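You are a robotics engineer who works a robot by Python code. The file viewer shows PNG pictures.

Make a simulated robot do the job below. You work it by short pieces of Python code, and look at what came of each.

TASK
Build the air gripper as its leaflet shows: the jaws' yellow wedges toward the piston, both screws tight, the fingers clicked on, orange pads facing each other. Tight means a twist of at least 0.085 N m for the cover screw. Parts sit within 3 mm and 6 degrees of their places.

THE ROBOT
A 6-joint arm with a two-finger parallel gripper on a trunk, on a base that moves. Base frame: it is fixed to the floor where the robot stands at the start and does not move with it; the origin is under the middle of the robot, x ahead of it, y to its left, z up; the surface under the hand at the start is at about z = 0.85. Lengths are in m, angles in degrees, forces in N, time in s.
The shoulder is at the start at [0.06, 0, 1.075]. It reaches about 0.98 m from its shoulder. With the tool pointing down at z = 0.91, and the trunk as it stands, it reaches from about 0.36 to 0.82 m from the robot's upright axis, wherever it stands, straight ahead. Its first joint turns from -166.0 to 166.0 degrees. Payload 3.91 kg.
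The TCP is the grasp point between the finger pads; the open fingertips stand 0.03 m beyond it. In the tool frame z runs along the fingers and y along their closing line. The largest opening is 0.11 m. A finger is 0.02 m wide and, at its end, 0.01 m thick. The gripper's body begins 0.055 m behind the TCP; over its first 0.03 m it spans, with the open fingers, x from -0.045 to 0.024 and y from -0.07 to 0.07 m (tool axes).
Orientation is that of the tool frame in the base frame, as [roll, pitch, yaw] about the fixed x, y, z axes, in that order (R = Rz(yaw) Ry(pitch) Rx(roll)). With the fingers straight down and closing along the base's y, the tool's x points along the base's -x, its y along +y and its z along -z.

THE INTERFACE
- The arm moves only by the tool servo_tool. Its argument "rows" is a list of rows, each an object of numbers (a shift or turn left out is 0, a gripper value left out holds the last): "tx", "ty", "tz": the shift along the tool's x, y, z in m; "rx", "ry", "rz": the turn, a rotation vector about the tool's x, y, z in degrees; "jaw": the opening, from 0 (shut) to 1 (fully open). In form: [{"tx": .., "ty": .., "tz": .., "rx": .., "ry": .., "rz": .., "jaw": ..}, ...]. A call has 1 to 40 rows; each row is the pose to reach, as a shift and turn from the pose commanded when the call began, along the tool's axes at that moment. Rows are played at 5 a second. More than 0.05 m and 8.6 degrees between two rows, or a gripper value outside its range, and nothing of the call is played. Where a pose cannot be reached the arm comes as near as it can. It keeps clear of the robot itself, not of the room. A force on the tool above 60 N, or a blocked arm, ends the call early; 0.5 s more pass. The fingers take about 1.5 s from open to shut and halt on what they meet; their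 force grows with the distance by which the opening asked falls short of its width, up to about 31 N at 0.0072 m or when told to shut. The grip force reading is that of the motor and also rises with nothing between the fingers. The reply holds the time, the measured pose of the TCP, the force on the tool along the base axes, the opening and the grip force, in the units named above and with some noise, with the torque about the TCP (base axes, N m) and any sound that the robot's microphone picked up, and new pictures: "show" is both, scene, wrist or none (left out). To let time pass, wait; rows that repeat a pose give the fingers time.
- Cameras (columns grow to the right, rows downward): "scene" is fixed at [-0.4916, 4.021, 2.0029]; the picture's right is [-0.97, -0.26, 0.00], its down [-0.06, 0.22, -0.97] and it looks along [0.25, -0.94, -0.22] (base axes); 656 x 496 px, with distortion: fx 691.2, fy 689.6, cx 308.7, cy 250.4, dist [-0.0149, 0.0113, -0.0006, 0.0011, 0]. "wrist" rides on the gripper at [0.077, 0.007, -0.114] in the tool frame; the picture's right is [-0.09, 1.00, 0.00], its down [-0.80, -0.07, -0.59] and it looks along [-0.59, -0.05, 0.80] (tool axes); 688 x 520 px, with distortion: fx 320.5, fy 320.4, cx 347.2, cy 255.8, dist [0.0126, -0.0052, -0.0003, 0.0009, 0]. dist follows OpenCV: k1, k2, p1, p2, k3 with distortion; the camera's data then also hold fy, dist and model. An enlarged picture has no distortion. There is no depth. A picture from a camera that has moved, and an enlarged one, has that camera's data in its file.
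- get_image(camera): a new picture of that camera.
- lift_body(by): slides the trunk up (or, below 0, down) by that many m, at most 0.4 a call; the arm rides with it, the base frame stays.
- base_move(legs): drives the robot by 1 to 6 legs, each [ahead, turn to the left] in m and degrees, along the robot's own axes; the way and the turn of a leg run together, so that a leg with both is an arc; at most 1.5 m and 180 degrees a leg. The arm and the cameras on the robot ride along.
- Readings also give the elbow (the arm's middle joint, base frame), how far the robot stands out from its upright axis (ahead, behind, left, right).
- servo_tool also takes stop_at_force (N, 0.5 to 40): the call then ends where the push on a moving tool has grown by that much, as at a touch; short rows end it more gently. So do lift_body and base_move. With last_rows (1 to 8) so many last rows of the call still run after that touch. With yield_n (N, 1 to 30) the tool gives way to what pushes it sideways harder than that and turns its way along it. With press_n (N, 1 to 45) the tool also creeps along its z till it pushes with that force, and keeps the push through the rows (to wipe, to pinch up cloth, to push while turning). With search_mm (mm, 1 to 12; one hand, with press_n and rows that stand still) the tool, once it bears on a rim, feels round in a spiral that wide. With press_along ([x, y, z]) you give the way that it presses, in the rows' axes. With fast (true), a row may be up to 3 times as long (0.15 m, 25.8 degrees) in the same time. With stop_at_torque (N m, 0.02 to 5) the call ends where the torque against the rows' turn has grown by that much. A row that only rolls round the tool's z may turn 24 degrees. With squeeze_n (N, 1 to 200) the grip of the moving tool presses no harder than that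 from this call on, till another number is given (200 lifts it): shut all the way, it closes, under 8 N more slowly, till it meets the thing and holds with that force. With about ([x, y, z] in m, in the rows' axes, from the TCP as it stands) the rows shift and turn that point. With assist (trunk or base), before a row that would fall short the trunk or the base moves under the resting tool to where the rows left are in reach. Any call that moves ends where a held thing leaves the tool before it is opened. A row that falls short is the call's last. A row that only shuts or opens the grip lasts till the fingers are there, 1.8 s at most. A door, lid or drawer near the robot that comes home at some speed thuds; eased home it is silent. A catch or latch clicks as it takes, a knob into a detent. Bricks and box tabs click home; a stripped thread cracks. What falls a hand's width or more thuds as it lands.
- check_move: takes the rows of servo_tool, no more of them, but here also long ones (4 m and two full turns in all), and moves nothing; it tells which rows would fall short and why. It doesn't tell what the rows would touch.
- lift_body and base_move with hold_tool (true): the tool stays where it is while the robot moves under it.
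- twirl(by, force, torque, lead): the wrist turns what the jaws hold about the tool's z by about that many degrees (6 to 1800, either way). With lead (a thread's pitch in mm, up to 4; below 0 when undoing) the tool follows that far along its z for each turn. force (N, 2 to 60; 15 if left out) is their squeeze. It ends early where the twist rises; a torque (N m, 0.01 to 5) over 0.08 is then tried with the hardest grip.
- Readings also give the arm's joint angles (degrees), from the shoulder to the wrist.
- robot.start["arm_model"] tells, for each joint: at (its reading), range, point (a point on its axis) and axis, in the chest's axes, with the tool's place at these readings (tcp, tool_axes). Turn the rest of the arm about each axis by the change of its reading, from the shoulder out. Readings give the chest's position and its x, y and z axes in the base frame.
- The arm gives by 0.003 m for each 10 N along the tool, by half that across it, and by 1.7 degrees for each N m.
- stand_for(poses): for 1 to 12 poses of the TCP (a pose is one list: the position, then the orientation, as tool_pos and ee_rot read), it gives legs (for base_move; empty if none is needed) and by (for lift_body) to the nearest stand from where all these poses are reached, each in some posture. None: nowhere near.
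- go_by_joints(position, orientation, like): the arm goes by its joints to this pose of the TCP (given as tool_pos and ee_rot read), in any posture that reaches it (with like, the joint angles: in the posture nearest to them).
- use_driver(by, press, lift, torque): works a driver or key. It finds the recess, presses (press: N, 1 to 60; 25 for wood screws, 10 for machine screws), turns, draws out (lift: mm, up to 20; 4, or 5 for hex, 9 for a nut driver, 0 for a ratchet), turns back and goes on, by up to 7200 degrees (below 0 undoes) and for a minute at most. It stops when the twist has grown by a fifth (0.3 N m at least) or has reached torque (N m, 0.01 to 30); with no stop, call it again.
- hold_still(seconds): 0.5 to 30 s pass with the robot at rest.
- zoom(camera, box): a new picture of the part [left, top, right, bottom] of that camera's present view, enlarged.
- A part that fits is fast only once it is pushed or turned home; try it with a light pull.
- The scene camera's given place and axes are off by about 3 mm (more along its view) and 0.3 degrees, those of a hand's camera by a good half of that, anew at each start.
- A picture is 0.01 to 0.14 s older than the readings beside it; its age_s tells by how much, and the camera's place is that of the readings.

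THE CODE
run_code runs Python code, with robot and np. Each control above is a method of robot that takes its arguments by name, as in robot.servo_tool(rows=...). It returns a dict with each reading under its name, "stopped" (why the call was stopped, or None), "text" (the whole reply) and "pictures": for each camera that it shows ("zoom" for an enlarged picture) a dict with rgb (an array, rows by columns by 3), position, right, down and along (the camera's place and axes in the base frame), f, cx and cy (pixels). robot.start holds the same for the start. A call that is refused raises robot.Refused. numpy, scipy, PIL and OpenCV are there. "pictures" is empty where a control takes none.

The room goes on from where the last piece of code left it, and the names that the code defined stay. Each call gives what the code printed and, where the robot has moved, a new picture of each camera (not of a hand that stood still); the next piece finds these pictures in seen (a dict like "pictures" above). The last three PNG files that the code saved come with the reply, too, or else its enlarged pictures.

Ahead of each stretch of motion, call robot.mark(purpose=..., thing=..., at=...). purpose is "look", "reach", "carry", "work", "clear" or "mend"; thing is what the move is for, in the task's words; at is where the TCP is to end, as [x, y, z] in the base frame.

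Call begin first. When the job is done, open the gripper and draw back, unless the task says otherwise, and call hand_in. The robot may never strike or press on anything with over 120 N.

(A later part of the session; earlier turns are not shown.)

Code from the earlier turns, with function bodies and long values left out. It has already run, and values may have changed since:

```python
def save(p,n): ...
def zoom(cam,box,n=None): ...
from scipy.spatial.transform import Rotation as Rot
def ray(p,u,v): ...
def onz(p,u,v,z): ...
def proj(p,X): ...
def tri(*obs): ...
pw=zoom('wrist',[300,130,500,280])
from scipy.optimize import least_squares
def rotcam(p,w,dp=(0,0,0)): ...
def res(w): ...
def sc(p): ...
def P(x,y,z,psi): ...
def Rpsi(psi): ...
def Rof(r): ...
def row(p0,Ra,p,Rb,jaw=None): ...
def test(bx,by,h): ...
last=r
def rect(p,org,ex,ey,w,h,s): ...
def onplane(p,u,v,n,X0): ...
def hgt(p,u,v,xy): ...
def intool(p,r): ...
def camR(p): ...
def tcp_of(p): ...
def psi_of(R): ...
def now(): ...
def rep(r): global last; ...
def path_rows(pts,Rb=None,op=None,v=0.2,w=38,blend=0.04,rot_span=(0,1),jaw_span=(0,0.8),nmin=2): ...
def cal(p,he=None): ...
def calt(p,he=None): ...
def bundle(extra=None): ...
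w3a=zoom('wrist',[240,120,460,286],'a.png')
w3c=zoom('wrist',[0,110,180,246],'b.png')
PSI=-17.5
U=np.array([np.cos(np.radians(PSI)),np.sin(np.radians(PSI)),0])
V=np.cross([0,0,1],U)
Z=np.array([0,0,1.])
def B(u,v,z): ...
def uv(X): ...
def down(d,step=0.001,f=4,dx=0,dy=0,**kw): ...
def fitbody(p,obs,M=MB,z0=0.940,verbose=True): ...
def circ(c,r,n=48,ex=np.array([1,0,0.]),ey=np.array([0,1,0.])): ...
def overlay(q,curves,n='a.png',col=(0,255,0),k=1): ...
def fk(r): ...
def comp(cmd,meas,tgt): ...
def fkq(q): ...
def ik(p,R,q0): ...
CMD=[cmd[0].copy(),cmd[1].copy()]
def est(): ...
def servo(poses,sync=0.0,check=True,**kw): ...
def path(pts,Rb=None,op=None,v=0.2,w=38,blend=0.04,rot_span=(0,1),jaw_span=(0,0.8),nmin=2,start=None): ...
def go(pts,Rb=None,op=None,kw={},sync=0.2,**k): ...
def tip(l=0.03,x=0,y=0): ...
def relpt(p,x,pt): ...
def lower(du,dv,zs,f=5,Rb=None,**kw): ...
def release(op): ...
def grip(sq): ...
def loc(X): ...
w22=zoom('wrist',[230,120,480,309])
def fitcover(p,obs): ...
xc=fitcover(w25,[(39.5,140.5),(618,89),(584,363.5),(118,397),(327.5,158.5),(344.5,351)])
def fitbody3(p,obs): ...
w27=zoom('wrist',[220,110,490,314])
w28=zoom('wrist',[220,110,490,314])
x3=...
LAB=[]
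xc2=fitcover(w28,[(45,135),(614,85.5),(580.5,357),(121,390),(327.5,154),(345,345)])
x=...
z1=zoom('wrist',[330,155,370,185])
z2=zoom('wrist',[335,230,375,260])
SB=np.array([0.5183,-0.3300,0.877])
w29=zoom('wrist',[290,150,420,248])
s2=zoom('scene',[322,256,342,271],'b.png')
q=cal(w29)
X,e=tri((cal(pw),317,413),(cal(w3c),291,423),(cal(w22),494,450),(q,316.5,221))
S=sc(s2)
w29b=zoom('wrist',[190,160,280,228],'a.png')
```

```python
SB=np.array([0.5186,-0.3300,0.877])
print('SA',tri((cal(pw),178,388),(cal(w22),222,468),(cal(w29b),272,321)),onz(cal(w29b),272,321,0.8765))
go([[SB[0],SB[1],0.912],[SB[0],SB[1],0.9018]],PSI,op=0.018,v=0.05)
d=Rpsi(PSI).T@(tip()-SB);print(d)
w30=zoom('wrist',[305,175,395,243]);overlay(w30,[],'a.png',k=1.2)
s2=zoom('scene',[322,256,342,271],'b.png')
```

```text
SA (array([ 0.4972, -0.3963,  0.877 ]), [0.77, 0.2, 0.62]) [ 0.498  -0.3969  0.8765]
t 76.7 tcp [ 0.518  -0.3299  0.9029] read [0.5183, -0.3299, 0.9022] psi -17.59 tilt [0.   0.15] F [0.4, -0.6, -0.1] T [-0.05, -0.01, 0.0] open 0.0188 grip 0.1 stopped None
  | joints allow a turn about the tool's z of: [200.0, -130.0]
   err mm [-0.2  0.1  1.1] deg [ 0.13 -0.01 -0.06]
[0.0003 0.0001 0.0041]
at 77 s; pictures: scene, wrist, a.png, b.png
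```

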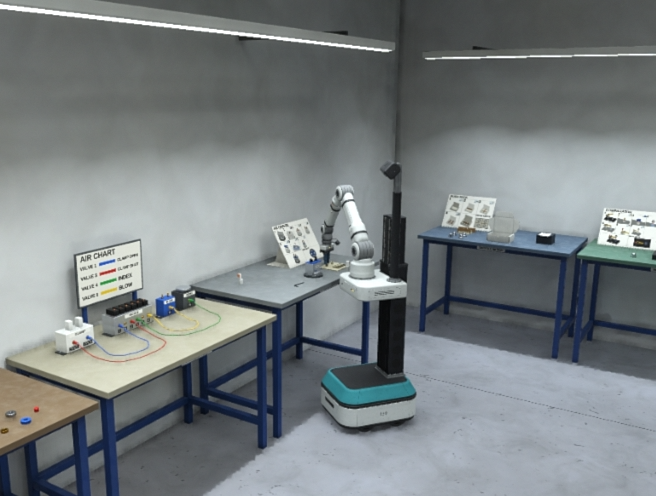

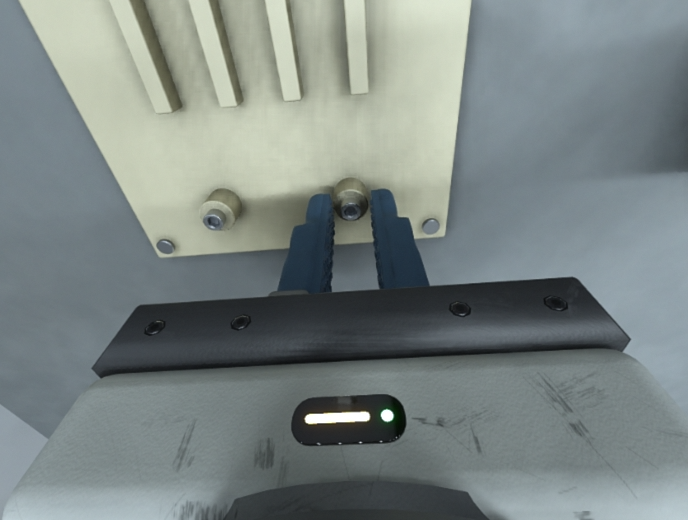

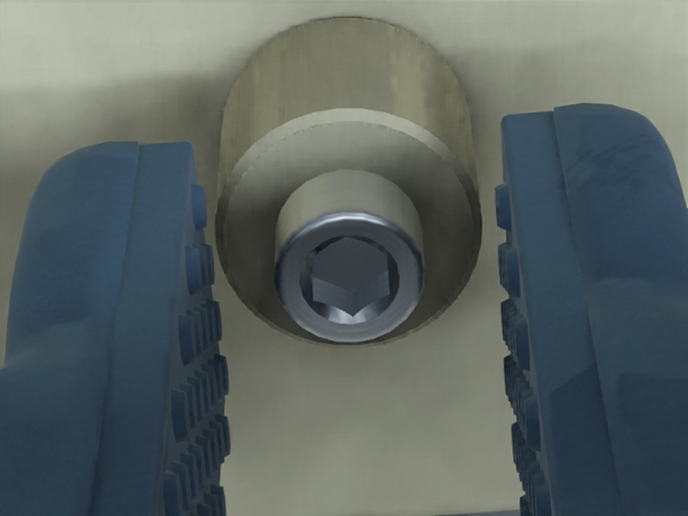

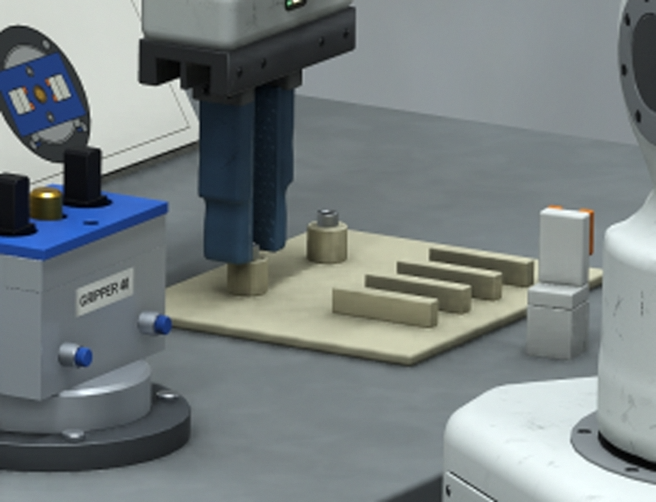

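```python
print(onz(calt(w30),349.5,280,0.0259)*1000, np.linalg.norm(onz(calt(w30),216,235,0.032)-onz(calt(w30),482,222,0.032)))
g=CMD[0]-Z*0.0008
servo([(g,CMD[1],0.014/0.11),(g,CMD[1],0.0)],squeeze_n=18,check=False)
zg=est()[0][2];print(zg)
w31=zoom('wrist',[305,175,395,243]);overlay(w31,[],'c.png',k=1.2)
assert 0.007<last['opening']<0.0105
robot.mark(purpose='carry',thing='cover screw',at=list(B(-21,0,0.976)))
go([np.r_[g[:2],1.03],B(-21,0,1.03),B(-21,0,0.99)],PSI,blend=0.035,v=0.16)
w32=zoom('wrist',[220,130,490,334]);overlay(w32,[],'a.png',k=1.2)
s2=zoom('scene',[306,256,320,266],'b.png')
```

```text
[ 0.6497 -0.6397 25.9   ] 0.01776118524246322
t 78.4 tcp [ 0.5196 -0.3303  0.9009] read [0.5191, -0.3302, 0.9018] psi -17.64 tilt [0.08 0.06] F [0.1, -0.3, 3.4] T [0.02, 0.01, 0.01] open 0.0087 grip 16.9 stopped None
  | joints allow a turn about the tool's z of: [200.0, -130.0]
   err mm [ 0.7 -0.2  0.6] deg [ 0.05 -0.06 -0.09]
0.9018270162419834
t 81.9 tcp [ 0.5299 -0.0873  0.9885] read [0.529, -0.0884, 0.9882] psi -17.55 tilt [-0.09  0.04] F [0.3, 0.5, 0.1] T [-0.03, 0.02, 0.01] open 0.0087 grip 17.1 stopped None
  | joints allow a turn about the tool's z of: [180.0, -160.0]
   err mm [-0.9 -0.4 -1.5] deg [ 0.02  0.03 -0.06]
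at 82 s; pictures: scene, wrist, c.png, a.png, b.png
```

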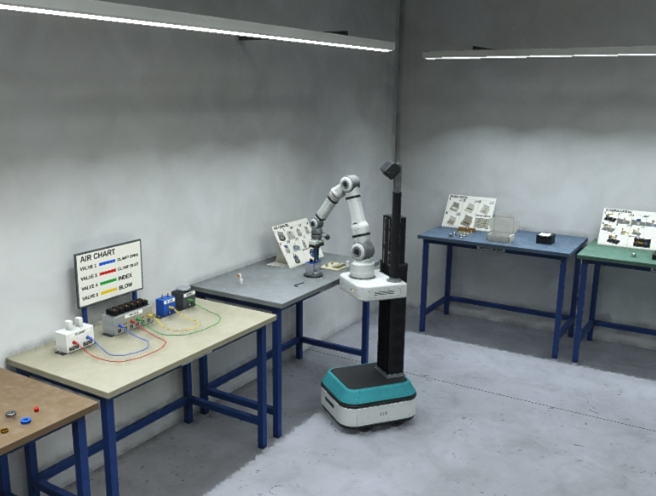

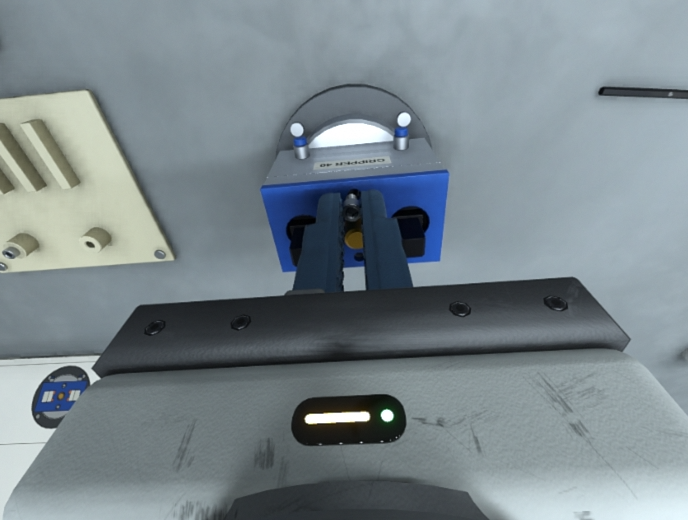

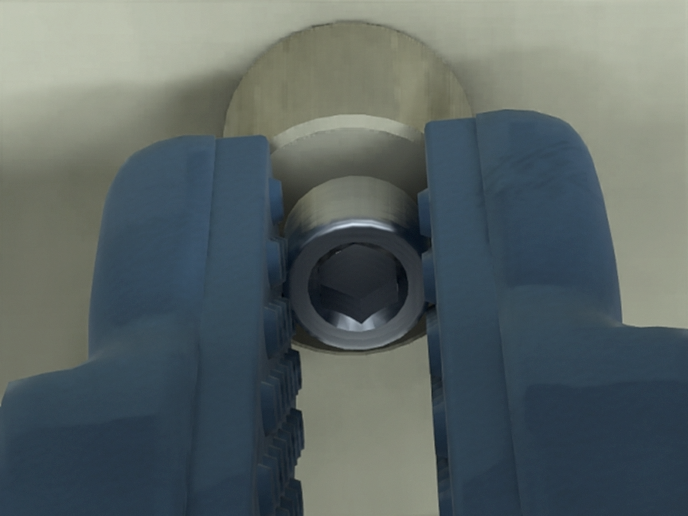

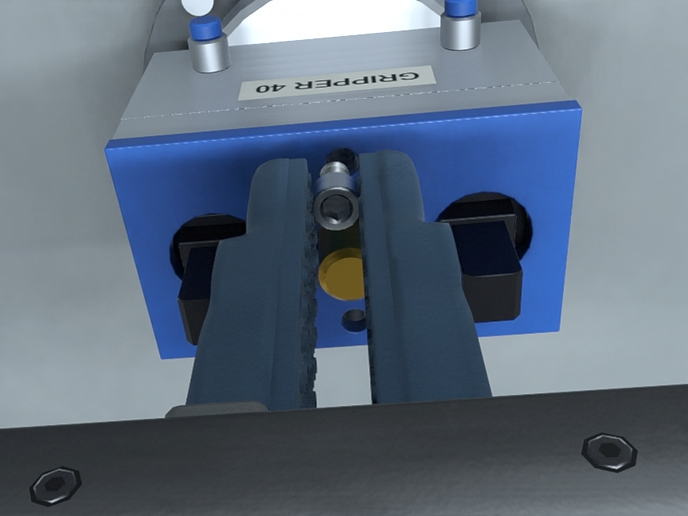

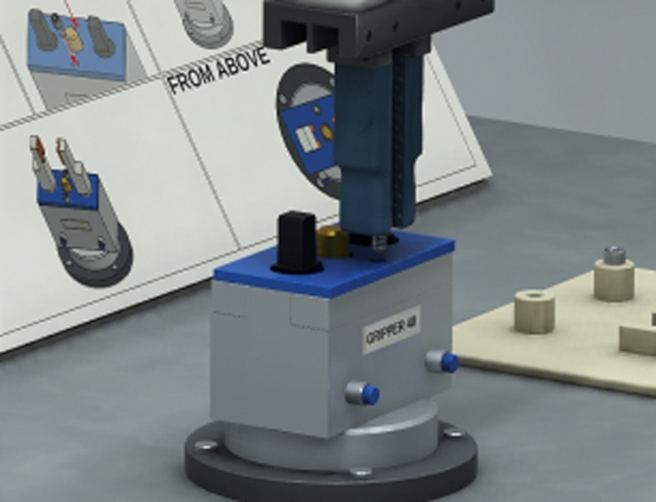

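```python
xc=fitcover(w32,[(105.5,149),(581.5,108.5),(559.5,331),(161,359.5)])
w33=zoom('wrist',[320,178,384,226]);s2=zoom('scene',[313,260,319,265],'b.png')
q=calt(w33);print(w33['f'])
H=onz(calt(w31),355.5,290,0.0252);print(H*1000)
hole=xc[:3]*1e-3+Rot.from_rotvec(np.radians(xc[3:])).apply([0.021,0,0]);print(hole*1000)
overlay(q,[circ(H,0.0045),circ(H+[0,0,0.006],0.005),circ(H+[0,0,0.014],0.003),circ(hole,0.0035)],'a.png',k=1.4)
overlay(q,[],'c.png',k=1.4)
```

```text
cover in tool [-21.1    1.55  46.11   0.11  -0.54  -0.11] 0.15
3445.7
[ 0.2697 -0.2879 25.2   ]
[-0.0989  1.5159 46.3072]
at 82 s; pictures: b.png, a.png, c.png
```

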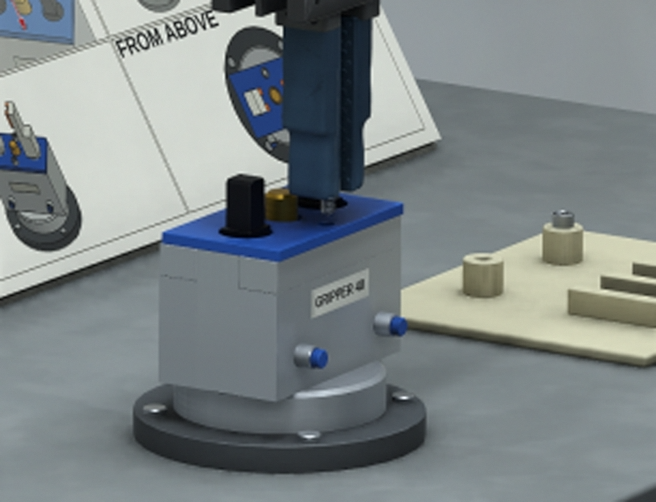

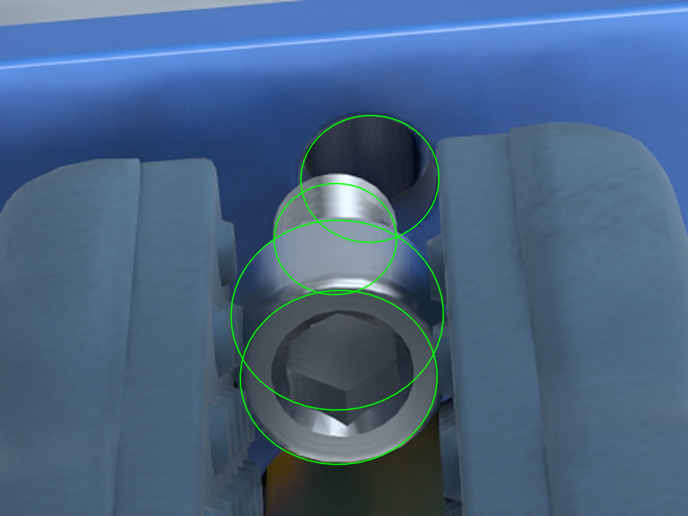

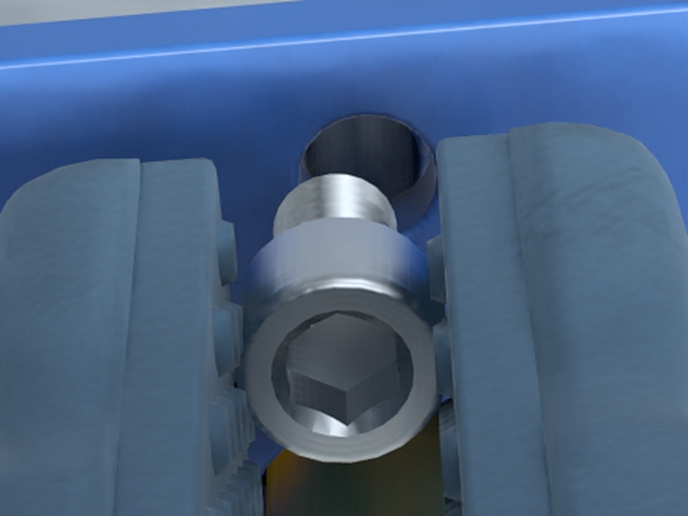

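```python
b=CMD[0]+(U*0.2+V*1.1)*1e-3;print(uv(b))
zs=[0.9888,0.9876,0.9865,0.9855,0.9845,0.9835,0.9825,0.9815,0.9805,0.9795,0.9785,0.9775,0.9765]
ps=[PSI+min(20,5*(i+1)) for i in range(len(zs))]
servo([(np.r_[b[:2],z],Rpsi(a)) for z,a in zip(zs,ps)],stop_at_force=3.5)
print(uv(tip(0.041,0.0003,-0.0003)))
w34=zoom('wrist',[220,100,490,304]);overlay(w34,[],'a.png',k=1.2)
w35=zoom('wrist',[310,170,394,250]);overlay(w35,[],'c.png',k=1.4)
s2=zoom('scene',[306,256,320,266],'b.png')
```

```text
[-20.9448   0.9709   0.9897]
t 84.7 tcp [ 0.5311 -0.0868  0.9787] read [0.5313, -0.0876, 0.9796] psi 2.25 tilt [0.11 0.  ] F [-0.4, -2.3, 0.6] T [-0.09, 0.0, -0.01] open 0.0086 grip 16.8 stopped stopped in row 11: the force on the tool changed by as much as was asked; the commanded pose now lies on the row's line, as far along as the tool got
  | joints allow a turn about the tool's z of: [200.0, -140.0]
  | stopped in row 11: the force on the tool changed by as much as was asked; the commanded pose now lies on the row's line, as far along as the tool got
[-20.3271   0.1049   0.9385]
at 85 s; pictures: scene, wrist, a.png, c.png, b.png
```

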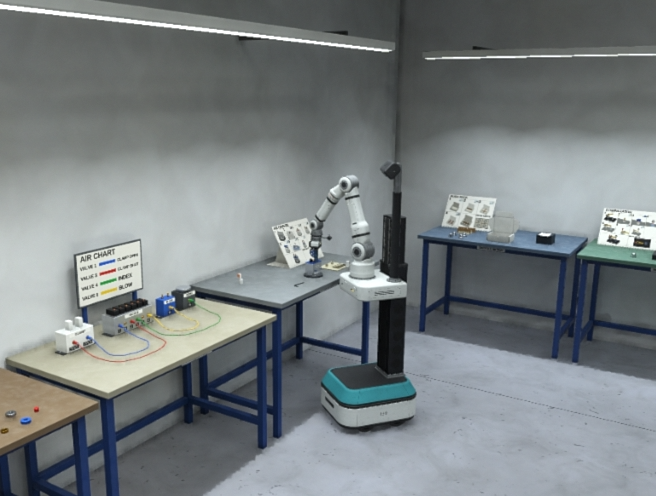

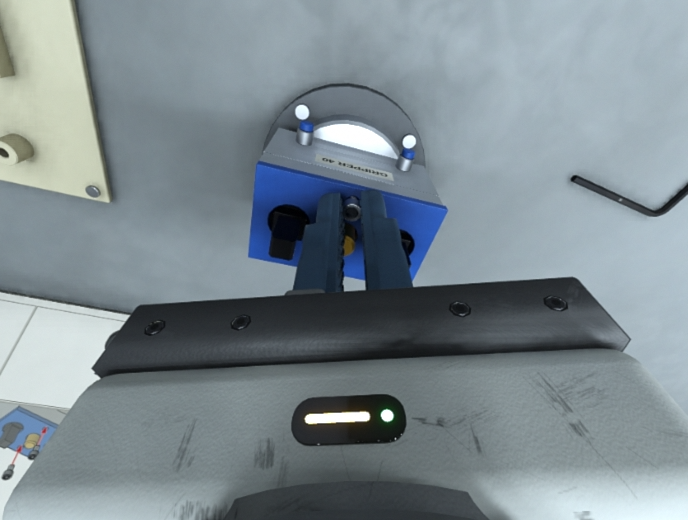

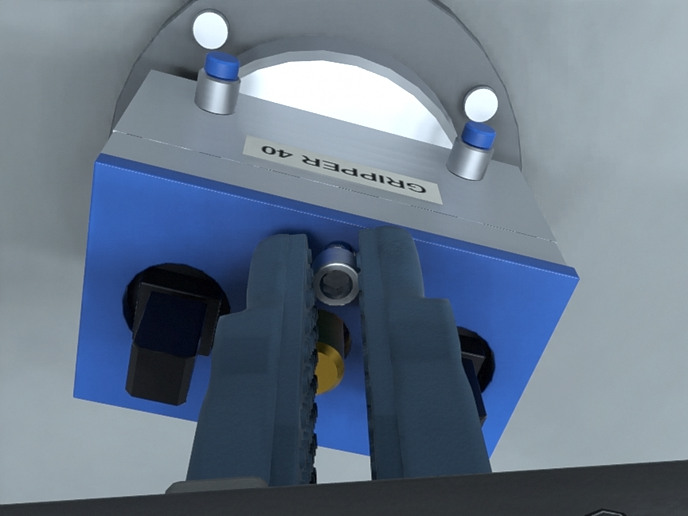

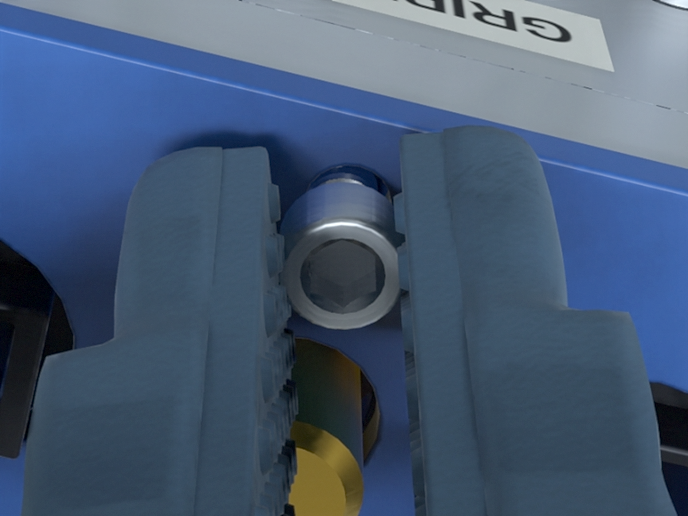

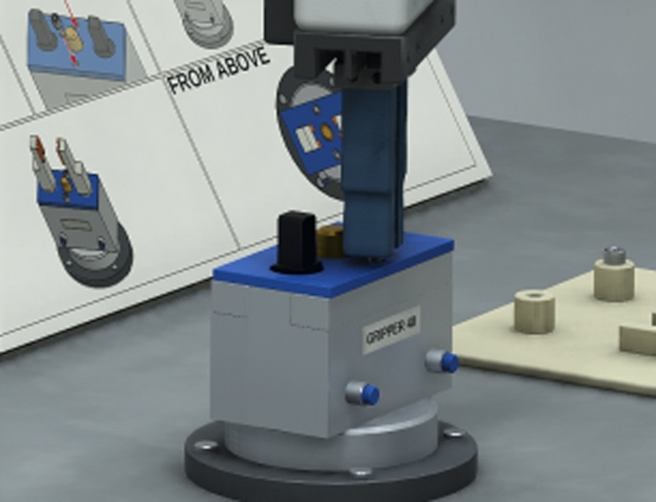

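```python
def fitcover(p,obs,verbose=True):
    q=calt(p);M=np.array([[28.8,-50,0],[28.8,50,0],[-28.8,50,0],[-28.8,-50,0],[21,0,0],[-21,0,0]])*1e-3
    idx=[i for i,o in enumerate(obs) if o is not None];t,R=tcp_of(p);Rc=R.T@Rpsi(PSI)
    def res(x): return np.r_[(proj(q,x[:3]*1e-3+Rot.from_rotvec(np.radians(x[3:])).apply(M[idx]@Rc.T))-np.array([obs[i] for i in idx])).ravel()/0.4,x[3:5]/0.15]
    s=least_squares(res,[0,0,30,0,0,0]);Rf=Rot.from_rotvec(np.radians(s.x[3:])).as_matrix()@Rc
    print('cover in tool',s.x.round(2),np.sqrt(np.mean(s.fun**2)).round(2),'holes',(s.x[:3]+Rf@[21,0,0]).round(2),(s.x[:3]+Rf@[-21,0,0]).round(2));return s.x[:3]*1e-3,Rf
fitcover(w34,[(94,162),(579.5,279),None,(73.5,397)])
print(onz(calt(w35),343,277,0.0252)*1000)
robot.mark(purpose='work',thing='cover screw',at=list(B(-21,0,0.9755)))
g=CMD[0]+(-U*0.4-V*0.5)*1e-3;print(uv(g))
servo([(g-Z*0.0008,Rpsi(PSI+20)),(g-Z*0.0012,Rpsi(PSI+12)),(g-Z*0.0012,Rpsi(PSI-8)),(g-Z*0.0012,Rpsi(PSI-27)),(g-Z*0.0012,Rpsi(PSI-28))],stop_at_torque=0.15,check=False)
print(uv(tip(0.041,0.0003,-0.0003)))
w34=zoom('wrist',[220,100,490,304]);overlay(w34,[],'a.png',k=1.2)
w35=zoom('wrist',[310,170,394,250]);overlay(w35,[],'c.png',k=1.4)
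s2=zoom('scene',[306,256,320,266],'b.png')
```

```text
cover in tool [-19.23  -6.61  36.58  -0.15   0.03  -0.35] 0.66 holes [ 0.58  0.36 36.51] [-39.04 -13.59  36.65]
[ 0.4185 -0.1101 25.2   ]
[-21.3448   0.4709   0.9795]
t 85.9 tcp [ 0.5309 -0.0891  0.9795] read [0.5316, -0.0887, 0.9791] psi -45.04 tilt [-0.12 -0.27] F [-0.2, -3.8, 0.0] T [-0.11, -0.01, 0.01] open 0.0086 grip 16.8 stopped None
  | joints allow a turn about the tool's z of: [150.0, -190.0]
   err mm [ 1.  -1.6  1.2] deg [-0.3   0.1   0.44]
[-20.263   -1.131    0.9385]
at 86 s; pictures: scene, wrist, a.png, c.png, b.png
```

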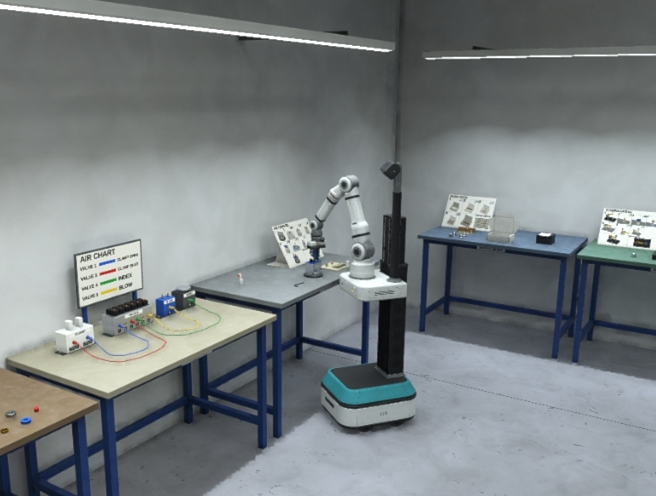

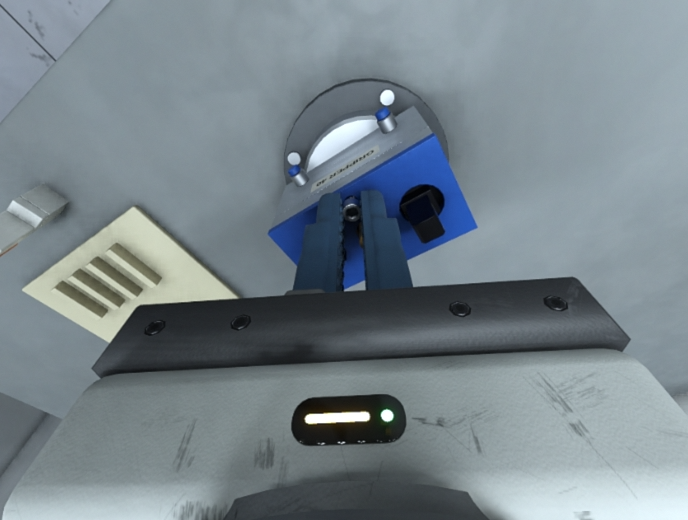

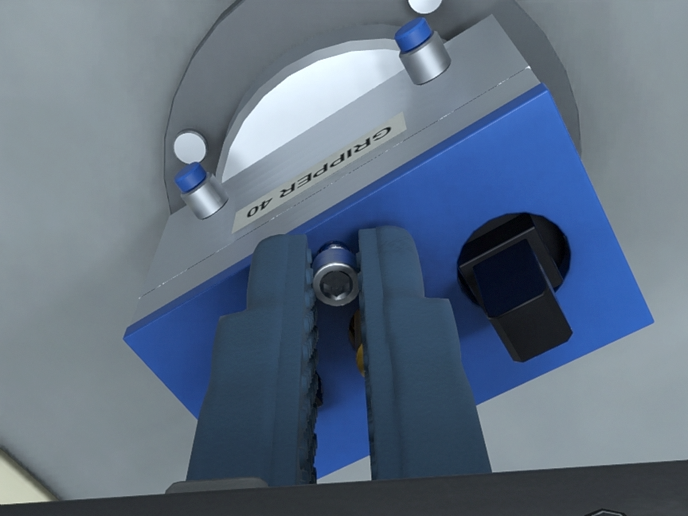

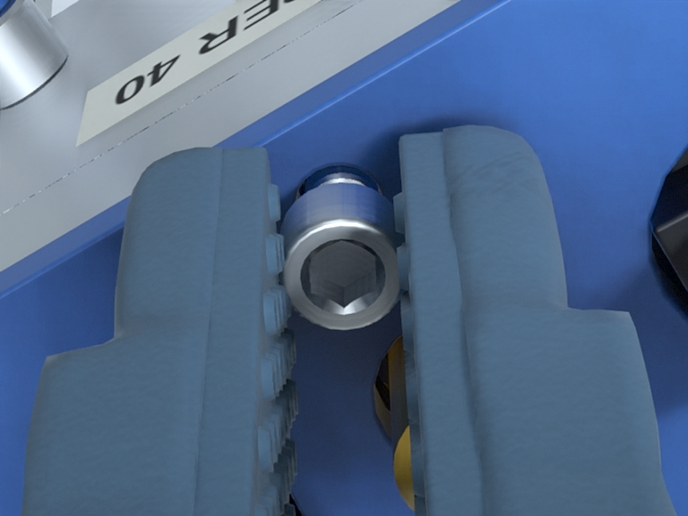

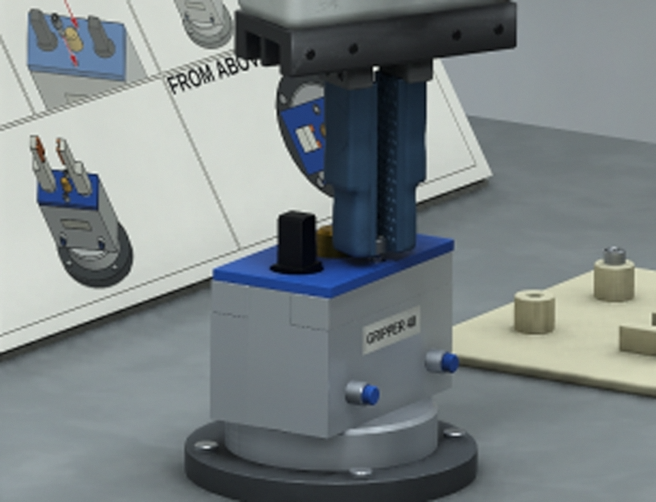

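```python
fitcover(w34,[(123,338),(548.5,91),(654,321.5),None])
g=CMD[0]+np.array([0.0002,-0.001,0])
servo([(g,CMD[1])]*4,press_n=5,check=False)
print(uv(tip(0.041,0.0003,-0.0003)))
w34=zoom('wrist',[220,100,490,304]);overlay(w34,[],'a.png',k=1.2)
w35=zoom('wrist',[310,170,394,250]);overlay(w35,[],'c.png',k=1.4)
```

```text
cover in tool [-17.98   9.48  36.79  -0.04   0.1    0.36] 0.88 holes [ 0.7  -0.11 36.77] [-36.66  19.08  36.8 ]
t 86.8 tcp [ 0.5309 -0.0879  0.9798] read [0.5315, -0.0887, 0.9791] psi -45.75 tilt [ 0.   -0.26] F [-0.7, -1.3, 5.8] T [0.03, 0.01, -0.01] open 0.0086 grip 16.5 stopped None
  | mean force: [-0.58, -0.64, 5.91]
  | joints allow a turn about the tool's z of: [150.0, -190.0]
[-20.3251  -0.5792   0.9387]
at 87 s; pictures: scene, wrist, a.png, c.png
```

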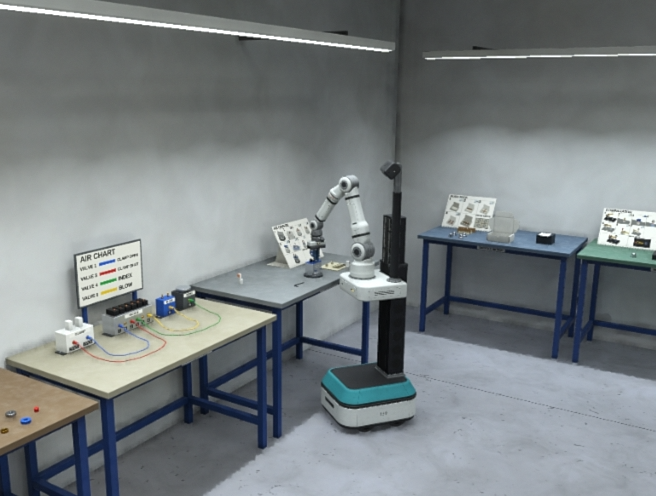

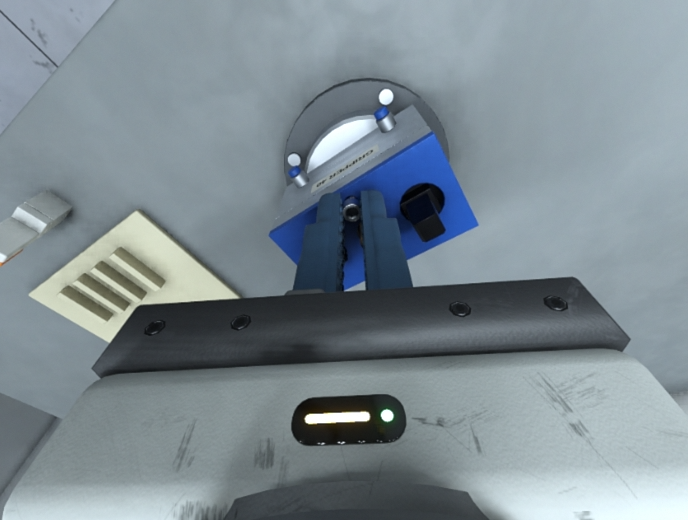

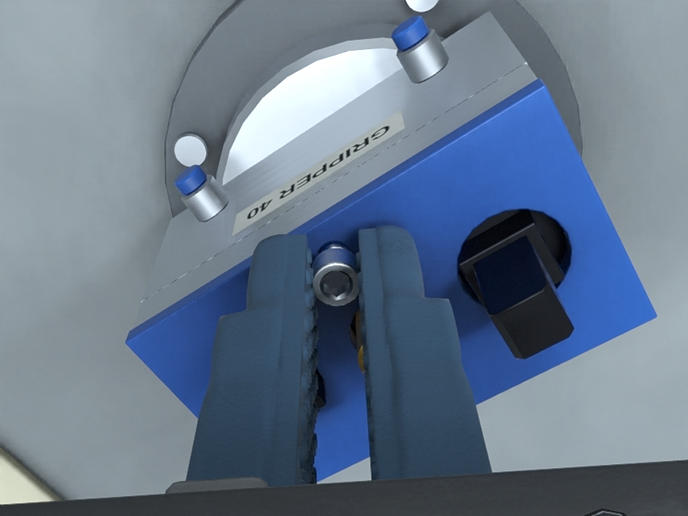

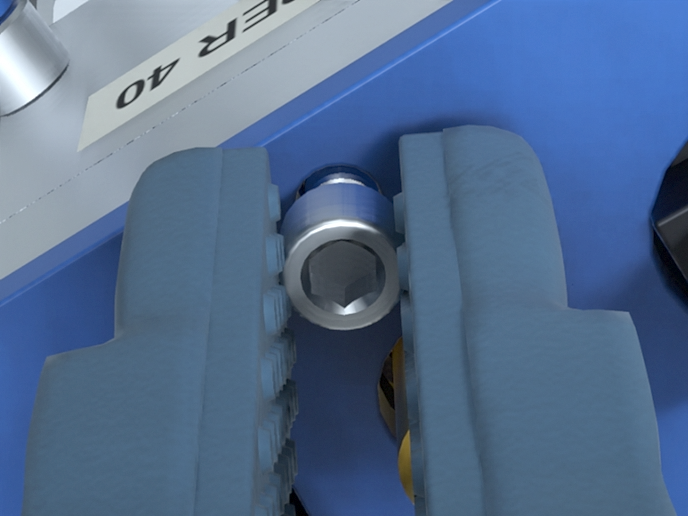

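```python
g=CMD[0].copy();OP=0.0165/0.11
servo([(g,Rpsi(PSI-28),OP),(g,Rpsi(PSI-10),OP),(g,Rpsi(PSI+12),OP),(g,Rpsi(PSI+28),OP)],check=False)
CMD[0][2]=est()[0][2]
print(uv(tip()))
w34=zoom('wrist',[220,100,490,304]);overlay(w34,[],'a.png',k=1.2)
w35=zoom('wrist',[300,170,404,260]);overlay(w35,[],'c.png',k=1.4)
s2=zoom('scene',[306,256,320,266],'b.png')
```

```text
t 88.9 tcp [ 0.5306 -0.0887  0.977 ] read [0.5305, -0.0877, 0.978] psi 10.70 tilt [ 0.22 -0.14] F [-0.1, -1.6, 0.2] T [-0.03, 0.01, 0.03] open 0.0163 grip 0.0 stopped None
  | joints allow a turn about the tool's z of: [210.0, -130.0]
   err mm [ 0.2 -0.2 -2.1] deg [-0.12 -0.18  0.16]
[-20.4503  -0.6043   0.9476]
at 89 s; pictures: scene, wrist, a.png, c.png, b.png
```

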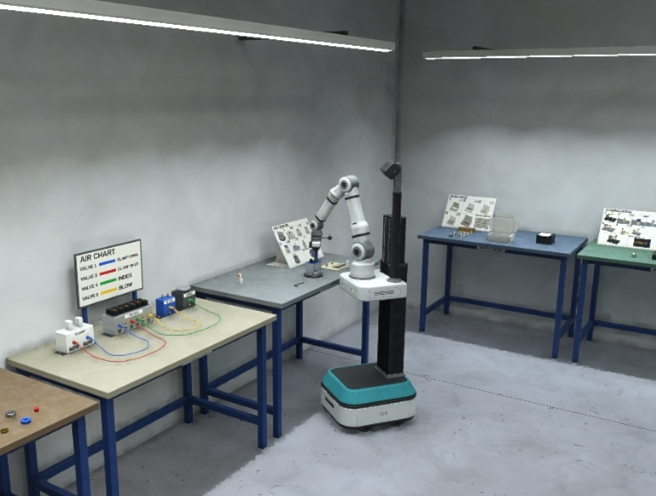

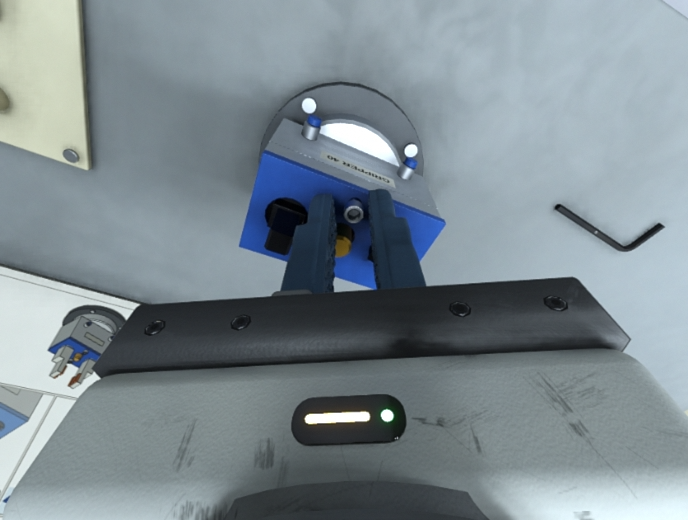

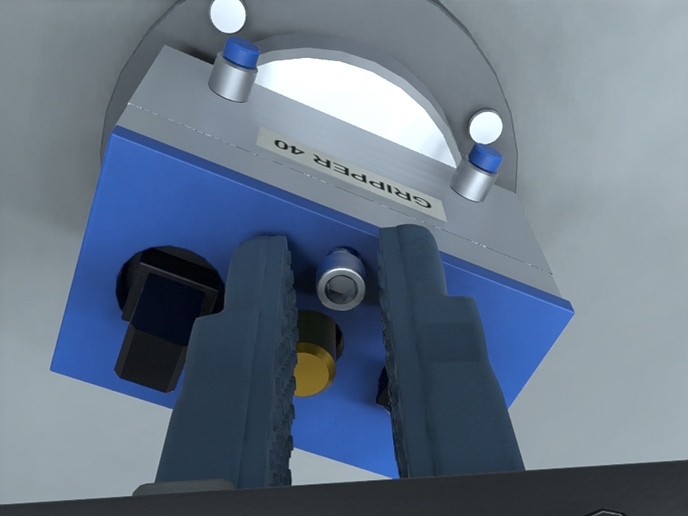

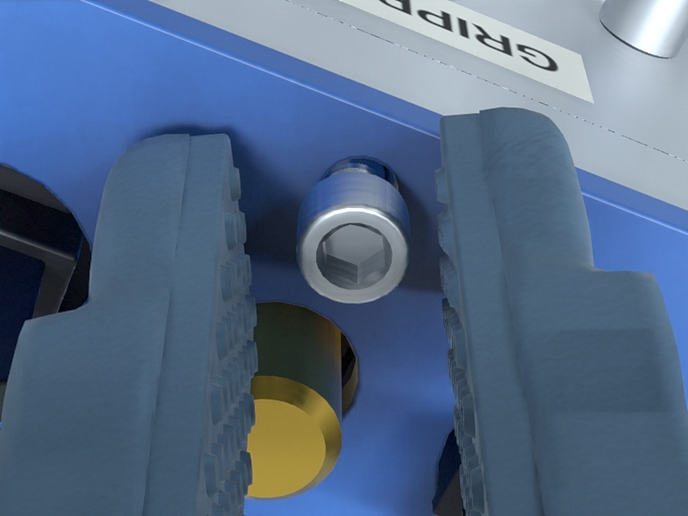

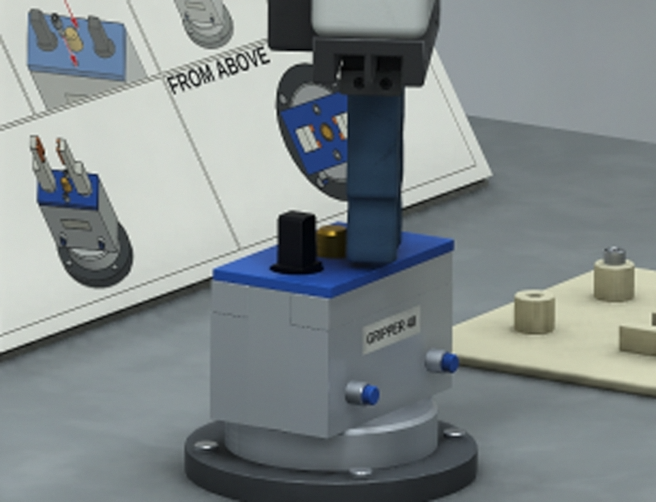

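```python
c0,Rf=fitcover(w34,[(111,134),(574.5,311.5),None,(50,370)])
hole=c0+Rf@[0.021,0,0]
print('head top',hgt(calt(w35),353.5,257,hole[:2])*1000, 'above cover',(hole[2]-hgt(calt(w35),353.5,257,hole[:2])[2])*1000)
dw=CMD[1]@np.r_[hole[:2],0];print(dw@U*1000,dw@V*1000)
AX=CMD[0]+0.8*dw;print(uv(AX))
def strokes(n,ax,push=0.001,A=28,lead=0.001,zmin=0.9752):
    z=CMD[0][2];out=[];dz=lead*2*A/360
    for i in range(n):
        P_=lambda z_:np.r_[ax[:2],z_]
        z2=max(z-dz,zmin);zp=min(z2,max(z-push,zmin))
        out+=[(P_(z),Rpsi(PSI+A),0.0),(P_(zp),Rpsi(PSI+A-8.2),0.0),(P_(zp),Rpsi(PSI-4.1),0.0),(P_(zp),Rpsi(PSI-A),0.0),(P_(zp),Rpsi(PSI-A),OP),(P_(z2),Rpsi(PSI-A+8.2),OP),(P_(z2),Rpsi(PSI+4.1),OP),(P_(z2),Rpsi(PSI+A),OP)]
        z=z2
    return out
servo([(AX,CMD[1],OP)]+strokes(3,AX),check=False,squeeze_n=15)
print(uv(tip()))
w34=zoom('wrist',[220,100,490,304]);overlay(w34,[],'a.png',k=1.2)
w35=zoom('wrist',[300,170,404,260]);overlay(w35,[],'c.png',k=1.4)
s2=zoom('scene',[306,256,320,266],'b.png')
```

```text
cover in tool [-18.51  -8.19  35.39   0.05   0.05  -0.85] 0.53 holes [ 0.14  1.45 35.29] [-37.17 -17.84  35.49]
head top [ 0.1731  0.7427 23.5506] above cover 11.738353725276603
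-0.8079393689742751 1.2179564194342931
[-21.4997   0.5516   0.9776]
t 97.6 tcp [ 0.5309 -0.0857  0.9771] read [0.5299, -0.0877, 0.9759] psi 10.82 tilt [-0.19 -0.13] F [-0.2, 0.3, -0.9] T [0.01, 0.01, 0.04] open 0.017 grip 0.0 stopped None
  | joints allow a turn about the tool's z of: [210.0, -130.0]
   err mm [ 0.6 -0.  -0.2] deg [-0.09  0.13  0.28]
[-21.0057   0.6166   0.9469]
at 98 s; pictures: scene, wrist, a.png, c.png, b.png
```

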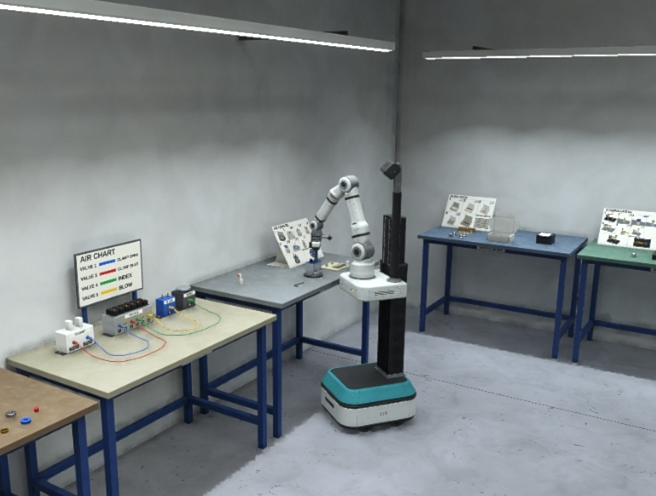

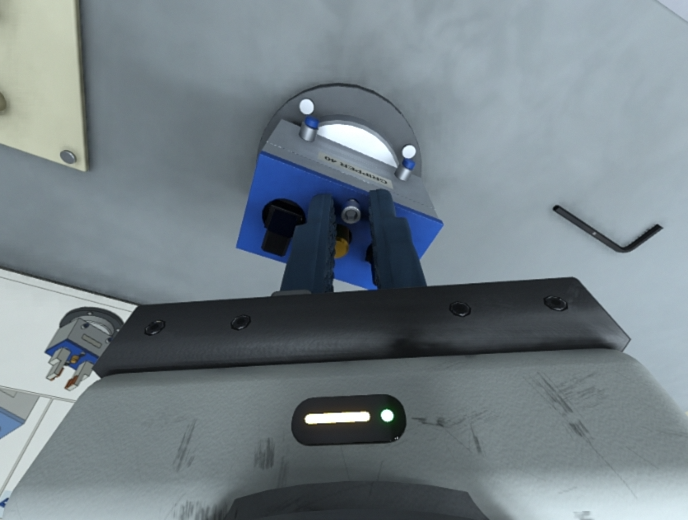

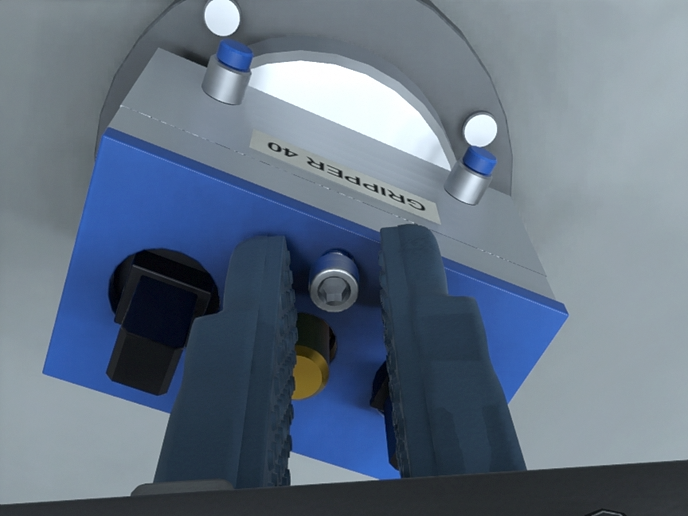

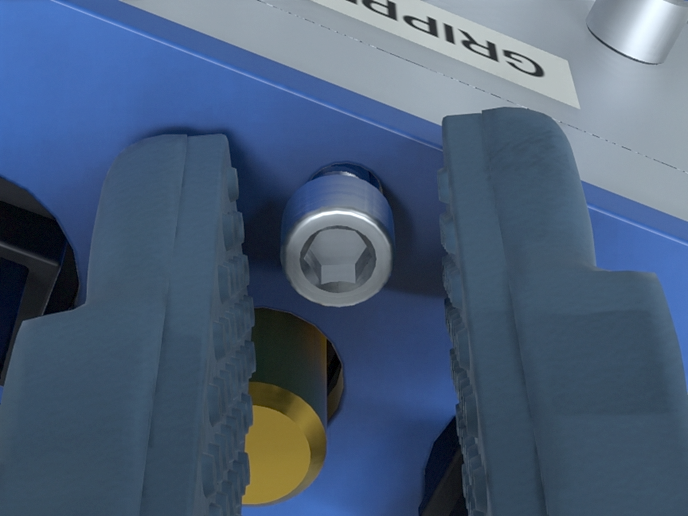

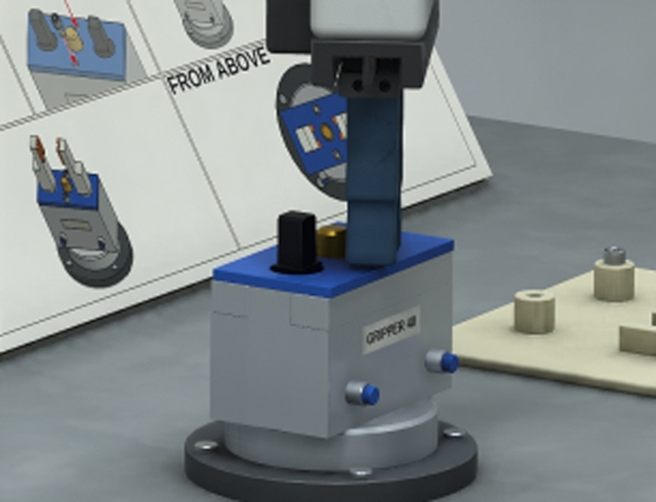

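```python
c0,Rf=fitcover(w34,[(103,136),(569,315.5),None,(42.5,374.5)]);hole=c0+Rf@[0.021,0,0]
print('above cover',(hole[2]-hgt(calt(w35),338,260.5,hole[:2])[2])*1000)
def strokes(n,ax,A=28,lead=0.001,zmin=0.9755,push=0.0003):
    z=CMD[0][2];out=[];dz=lead*2*A/360;P_=lambda z_:np.r_[ax[:2],z_]
    for i in range(n):
        z2=max(z-dz,zmin);zp=z2-push
        out+=[(P_(z),Rpsi(PSI+A),0.0),(P_(z),Rpsi(PSI+A-23.9),0.0),(P_(z),Rpsi(PSI+A-47.8),0.0),(P_(zp),Rpsi(PSI-A),0.0),(P_(zp),Rpsi(PSI-A),OP),(P_(zp),Rpsi(PSI-A+23.9),OP),(P_(zp),Rpsi(PSI-A+47.8),OP),(P_(z2),Rpsi(PSI+A),OP)]
        z=z2
    return out
def lookscrew():
    global w34,w35,s2
    print(uv(tip()))
    w34=zoom('wrist',[220,100,490,304]);overlay(w34,[],'a.png',k=1.2)
    w35=zoom('wrist',[300,170,404,260]);overlay(w35,[],'c.png',k=1.4)
    s2=zoom('scene',[306,256,320,266],'b.png')
for i in range(2):
    r=servo(strokes(5,AX),check=False)
    if r['stopped']: break
lookscrew()
```

```text
cover in tool [-18.59  -9.56  34.11   0.09  -0.05  -0.9 ] 0.38 holes [ 0.05  0.11 34.2 ] [-37.23 -19.23  34.03]
above cover 10.902702789521907
t 111.3 tcp [ 0.531  -0.0874  0.9768] read [0.5324, -0.0875, 0.9766] psi 10.81 tilt [-0.11  0.16] F [0.2, 0.6, -0.4] T [0.03, -0.01, 0.0] open 0.0167 grip 0.1 stopped None
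  | joints allow a turn about the tool's z of: [210.0, -130.0]
   err mm [ 1.7 -0.5  0.4] deg [0.14 0.08 0.27]
t 125.3 tcp [ 0.5301 -0.0866  0.9754] read [0.5308, -0.0858, 0.9755] psi 10.72 tilt [ 0.19 -0.06] F [0.2, 0.1, 0.0] T [-0.01, 0.03, 0.07] open 0.0158 grip 0.1 stopped None
  | joints allow a turn about the tool's z of: [210.0, -130.0]
   err mm [0.4 0.6 0.1] deg [-0.06 -0.23  0.18]
[-21.1575   1.2382   0.9457]
at 125 s; pictures: scene, wrist, a.png, c.png, b.png
```

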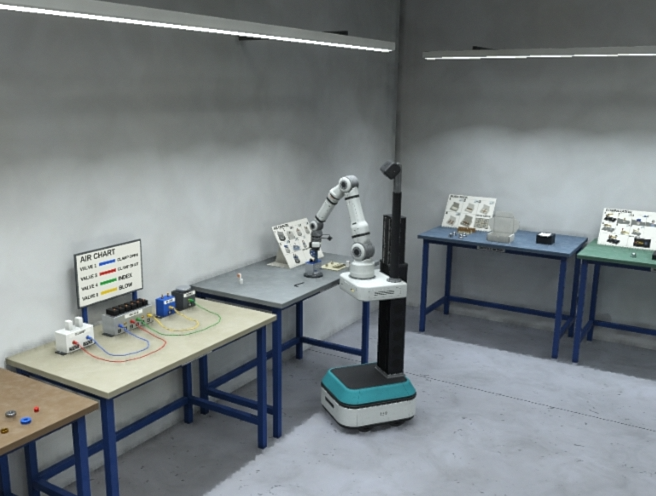

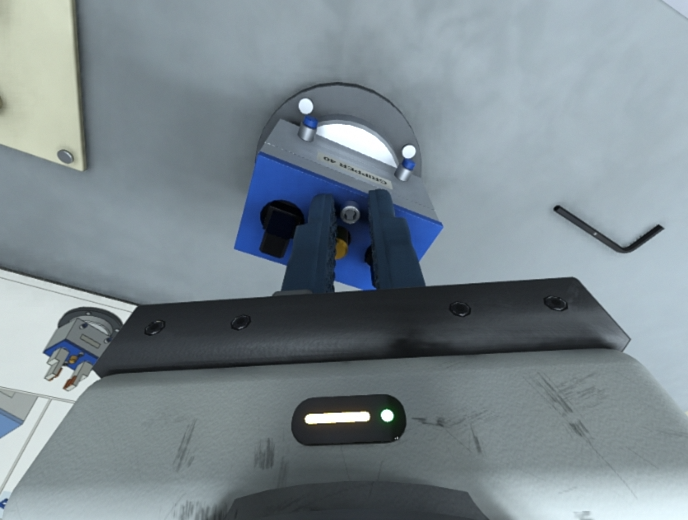

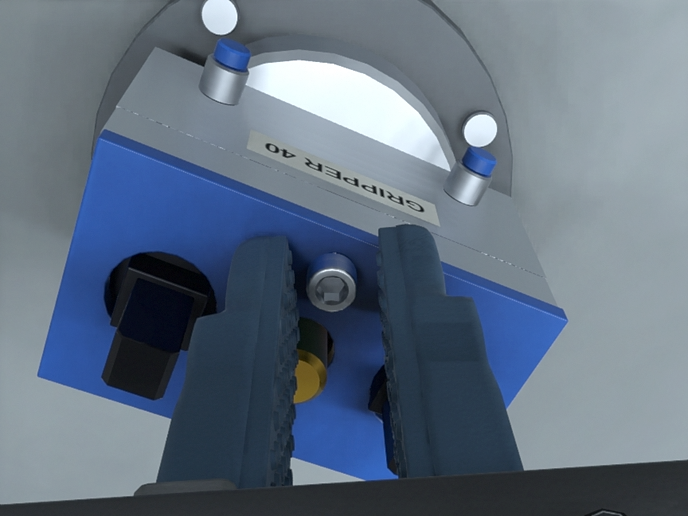

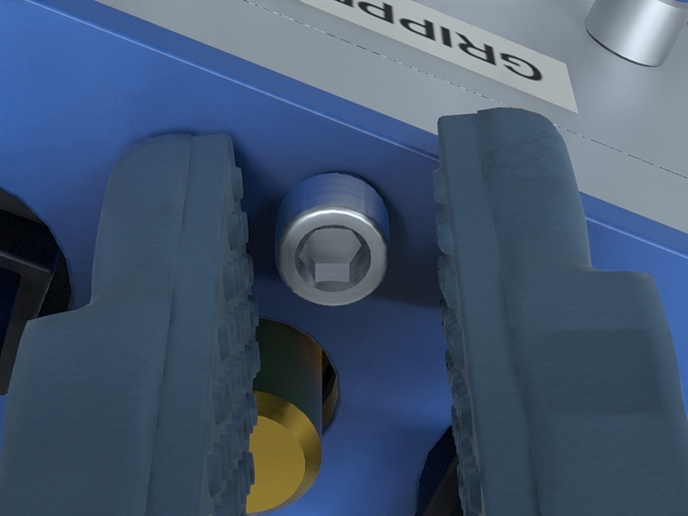

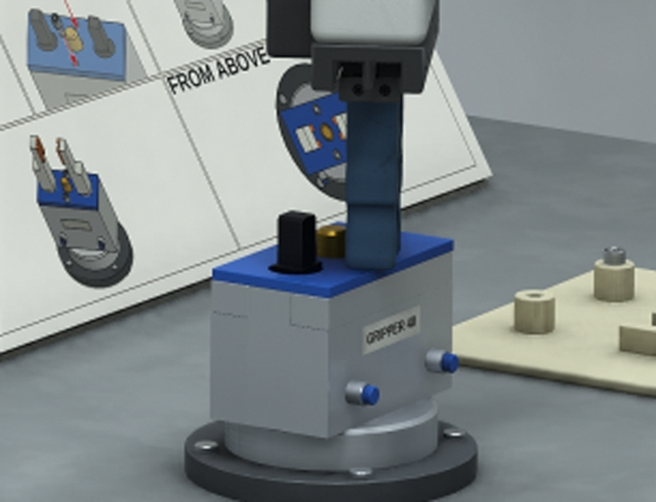

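```python
c0,Rf=fitcover(w34,[(99,139),(568,320),None,(37.5,376.5)]);hole=c0+Rf@[0.021,0,0]
print('above cover',(hole[2]-hgt(calt(w35),331.5,260,hole[:2])[2])*1000)
```

```text
cover in tool [-18.58 -10.13  32.78   0.09   0.05  -0.51] 0.66 holes [ 0.02 -0.37 32.71] [-37.17 -19.9   32.86]
above cover 9.191347224345717
at 125 s; pictures: none, as the robot has not moved
```

```python
AX=AX-V*0.0002
for i in range(3):
    r=servo(strokes(5,AX,zmin=0.9745),check=False)
    if r['stopped']: break
lookscrew()
```

```text
t 139.1 tcp [ 0.5304 -0.0867  0.9748] read [0.5303, -0.0862, 0.9755] psi 10.84 tilt [ 0.05 -0.03] F [-1.7, -0.5, 3.5] T [0.01, 0.09, -0.04] open 0.017 grip 0.0 stopped None
  | joints allow a turn about the tool's z of: [210.0, -130.0]
   err mm [0.3 0.5 0.6] deg [-0.01 -0.07  0.32]
t 153.5 tcp [ 0.5316 -0.0874  0.9746] read [0.5309, -0.087, 0.9744] psi 10.70 tilt [-0.04  0.05] F [0.3, -0.7, 4.0] T [0.1, -0.02, -0.01] open 0.017 grip 0.1 stopped None
  | joints allow a turn about the tool's z of: [210.0, -130.0]
   err mm [ 1.3 -0.3  0.5] deg [0.03 0.03 0.2 ]
t 166.9 tcp [ 0.5306 -0.0877  0.9756] read [0.5306, -0.0868, 0.9744] psi 10.55 tilt [-0.13 -0.09] F [-2.2, -0.5, 4.8] T [-0.01, 0.0, -0.03] open 0.0164 grip 0.0 stopped None
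  | joints allow a turn about the tool's z of: [210.0, -130.0]
   err mm [ 0.7 -0.2  0.9] deg [-0.07  0.12  0.1 ]
[-20.8034   0.3131   0.9454]
at 167 s; pictures: scene, wrist, a.png, c.png, b.png
```

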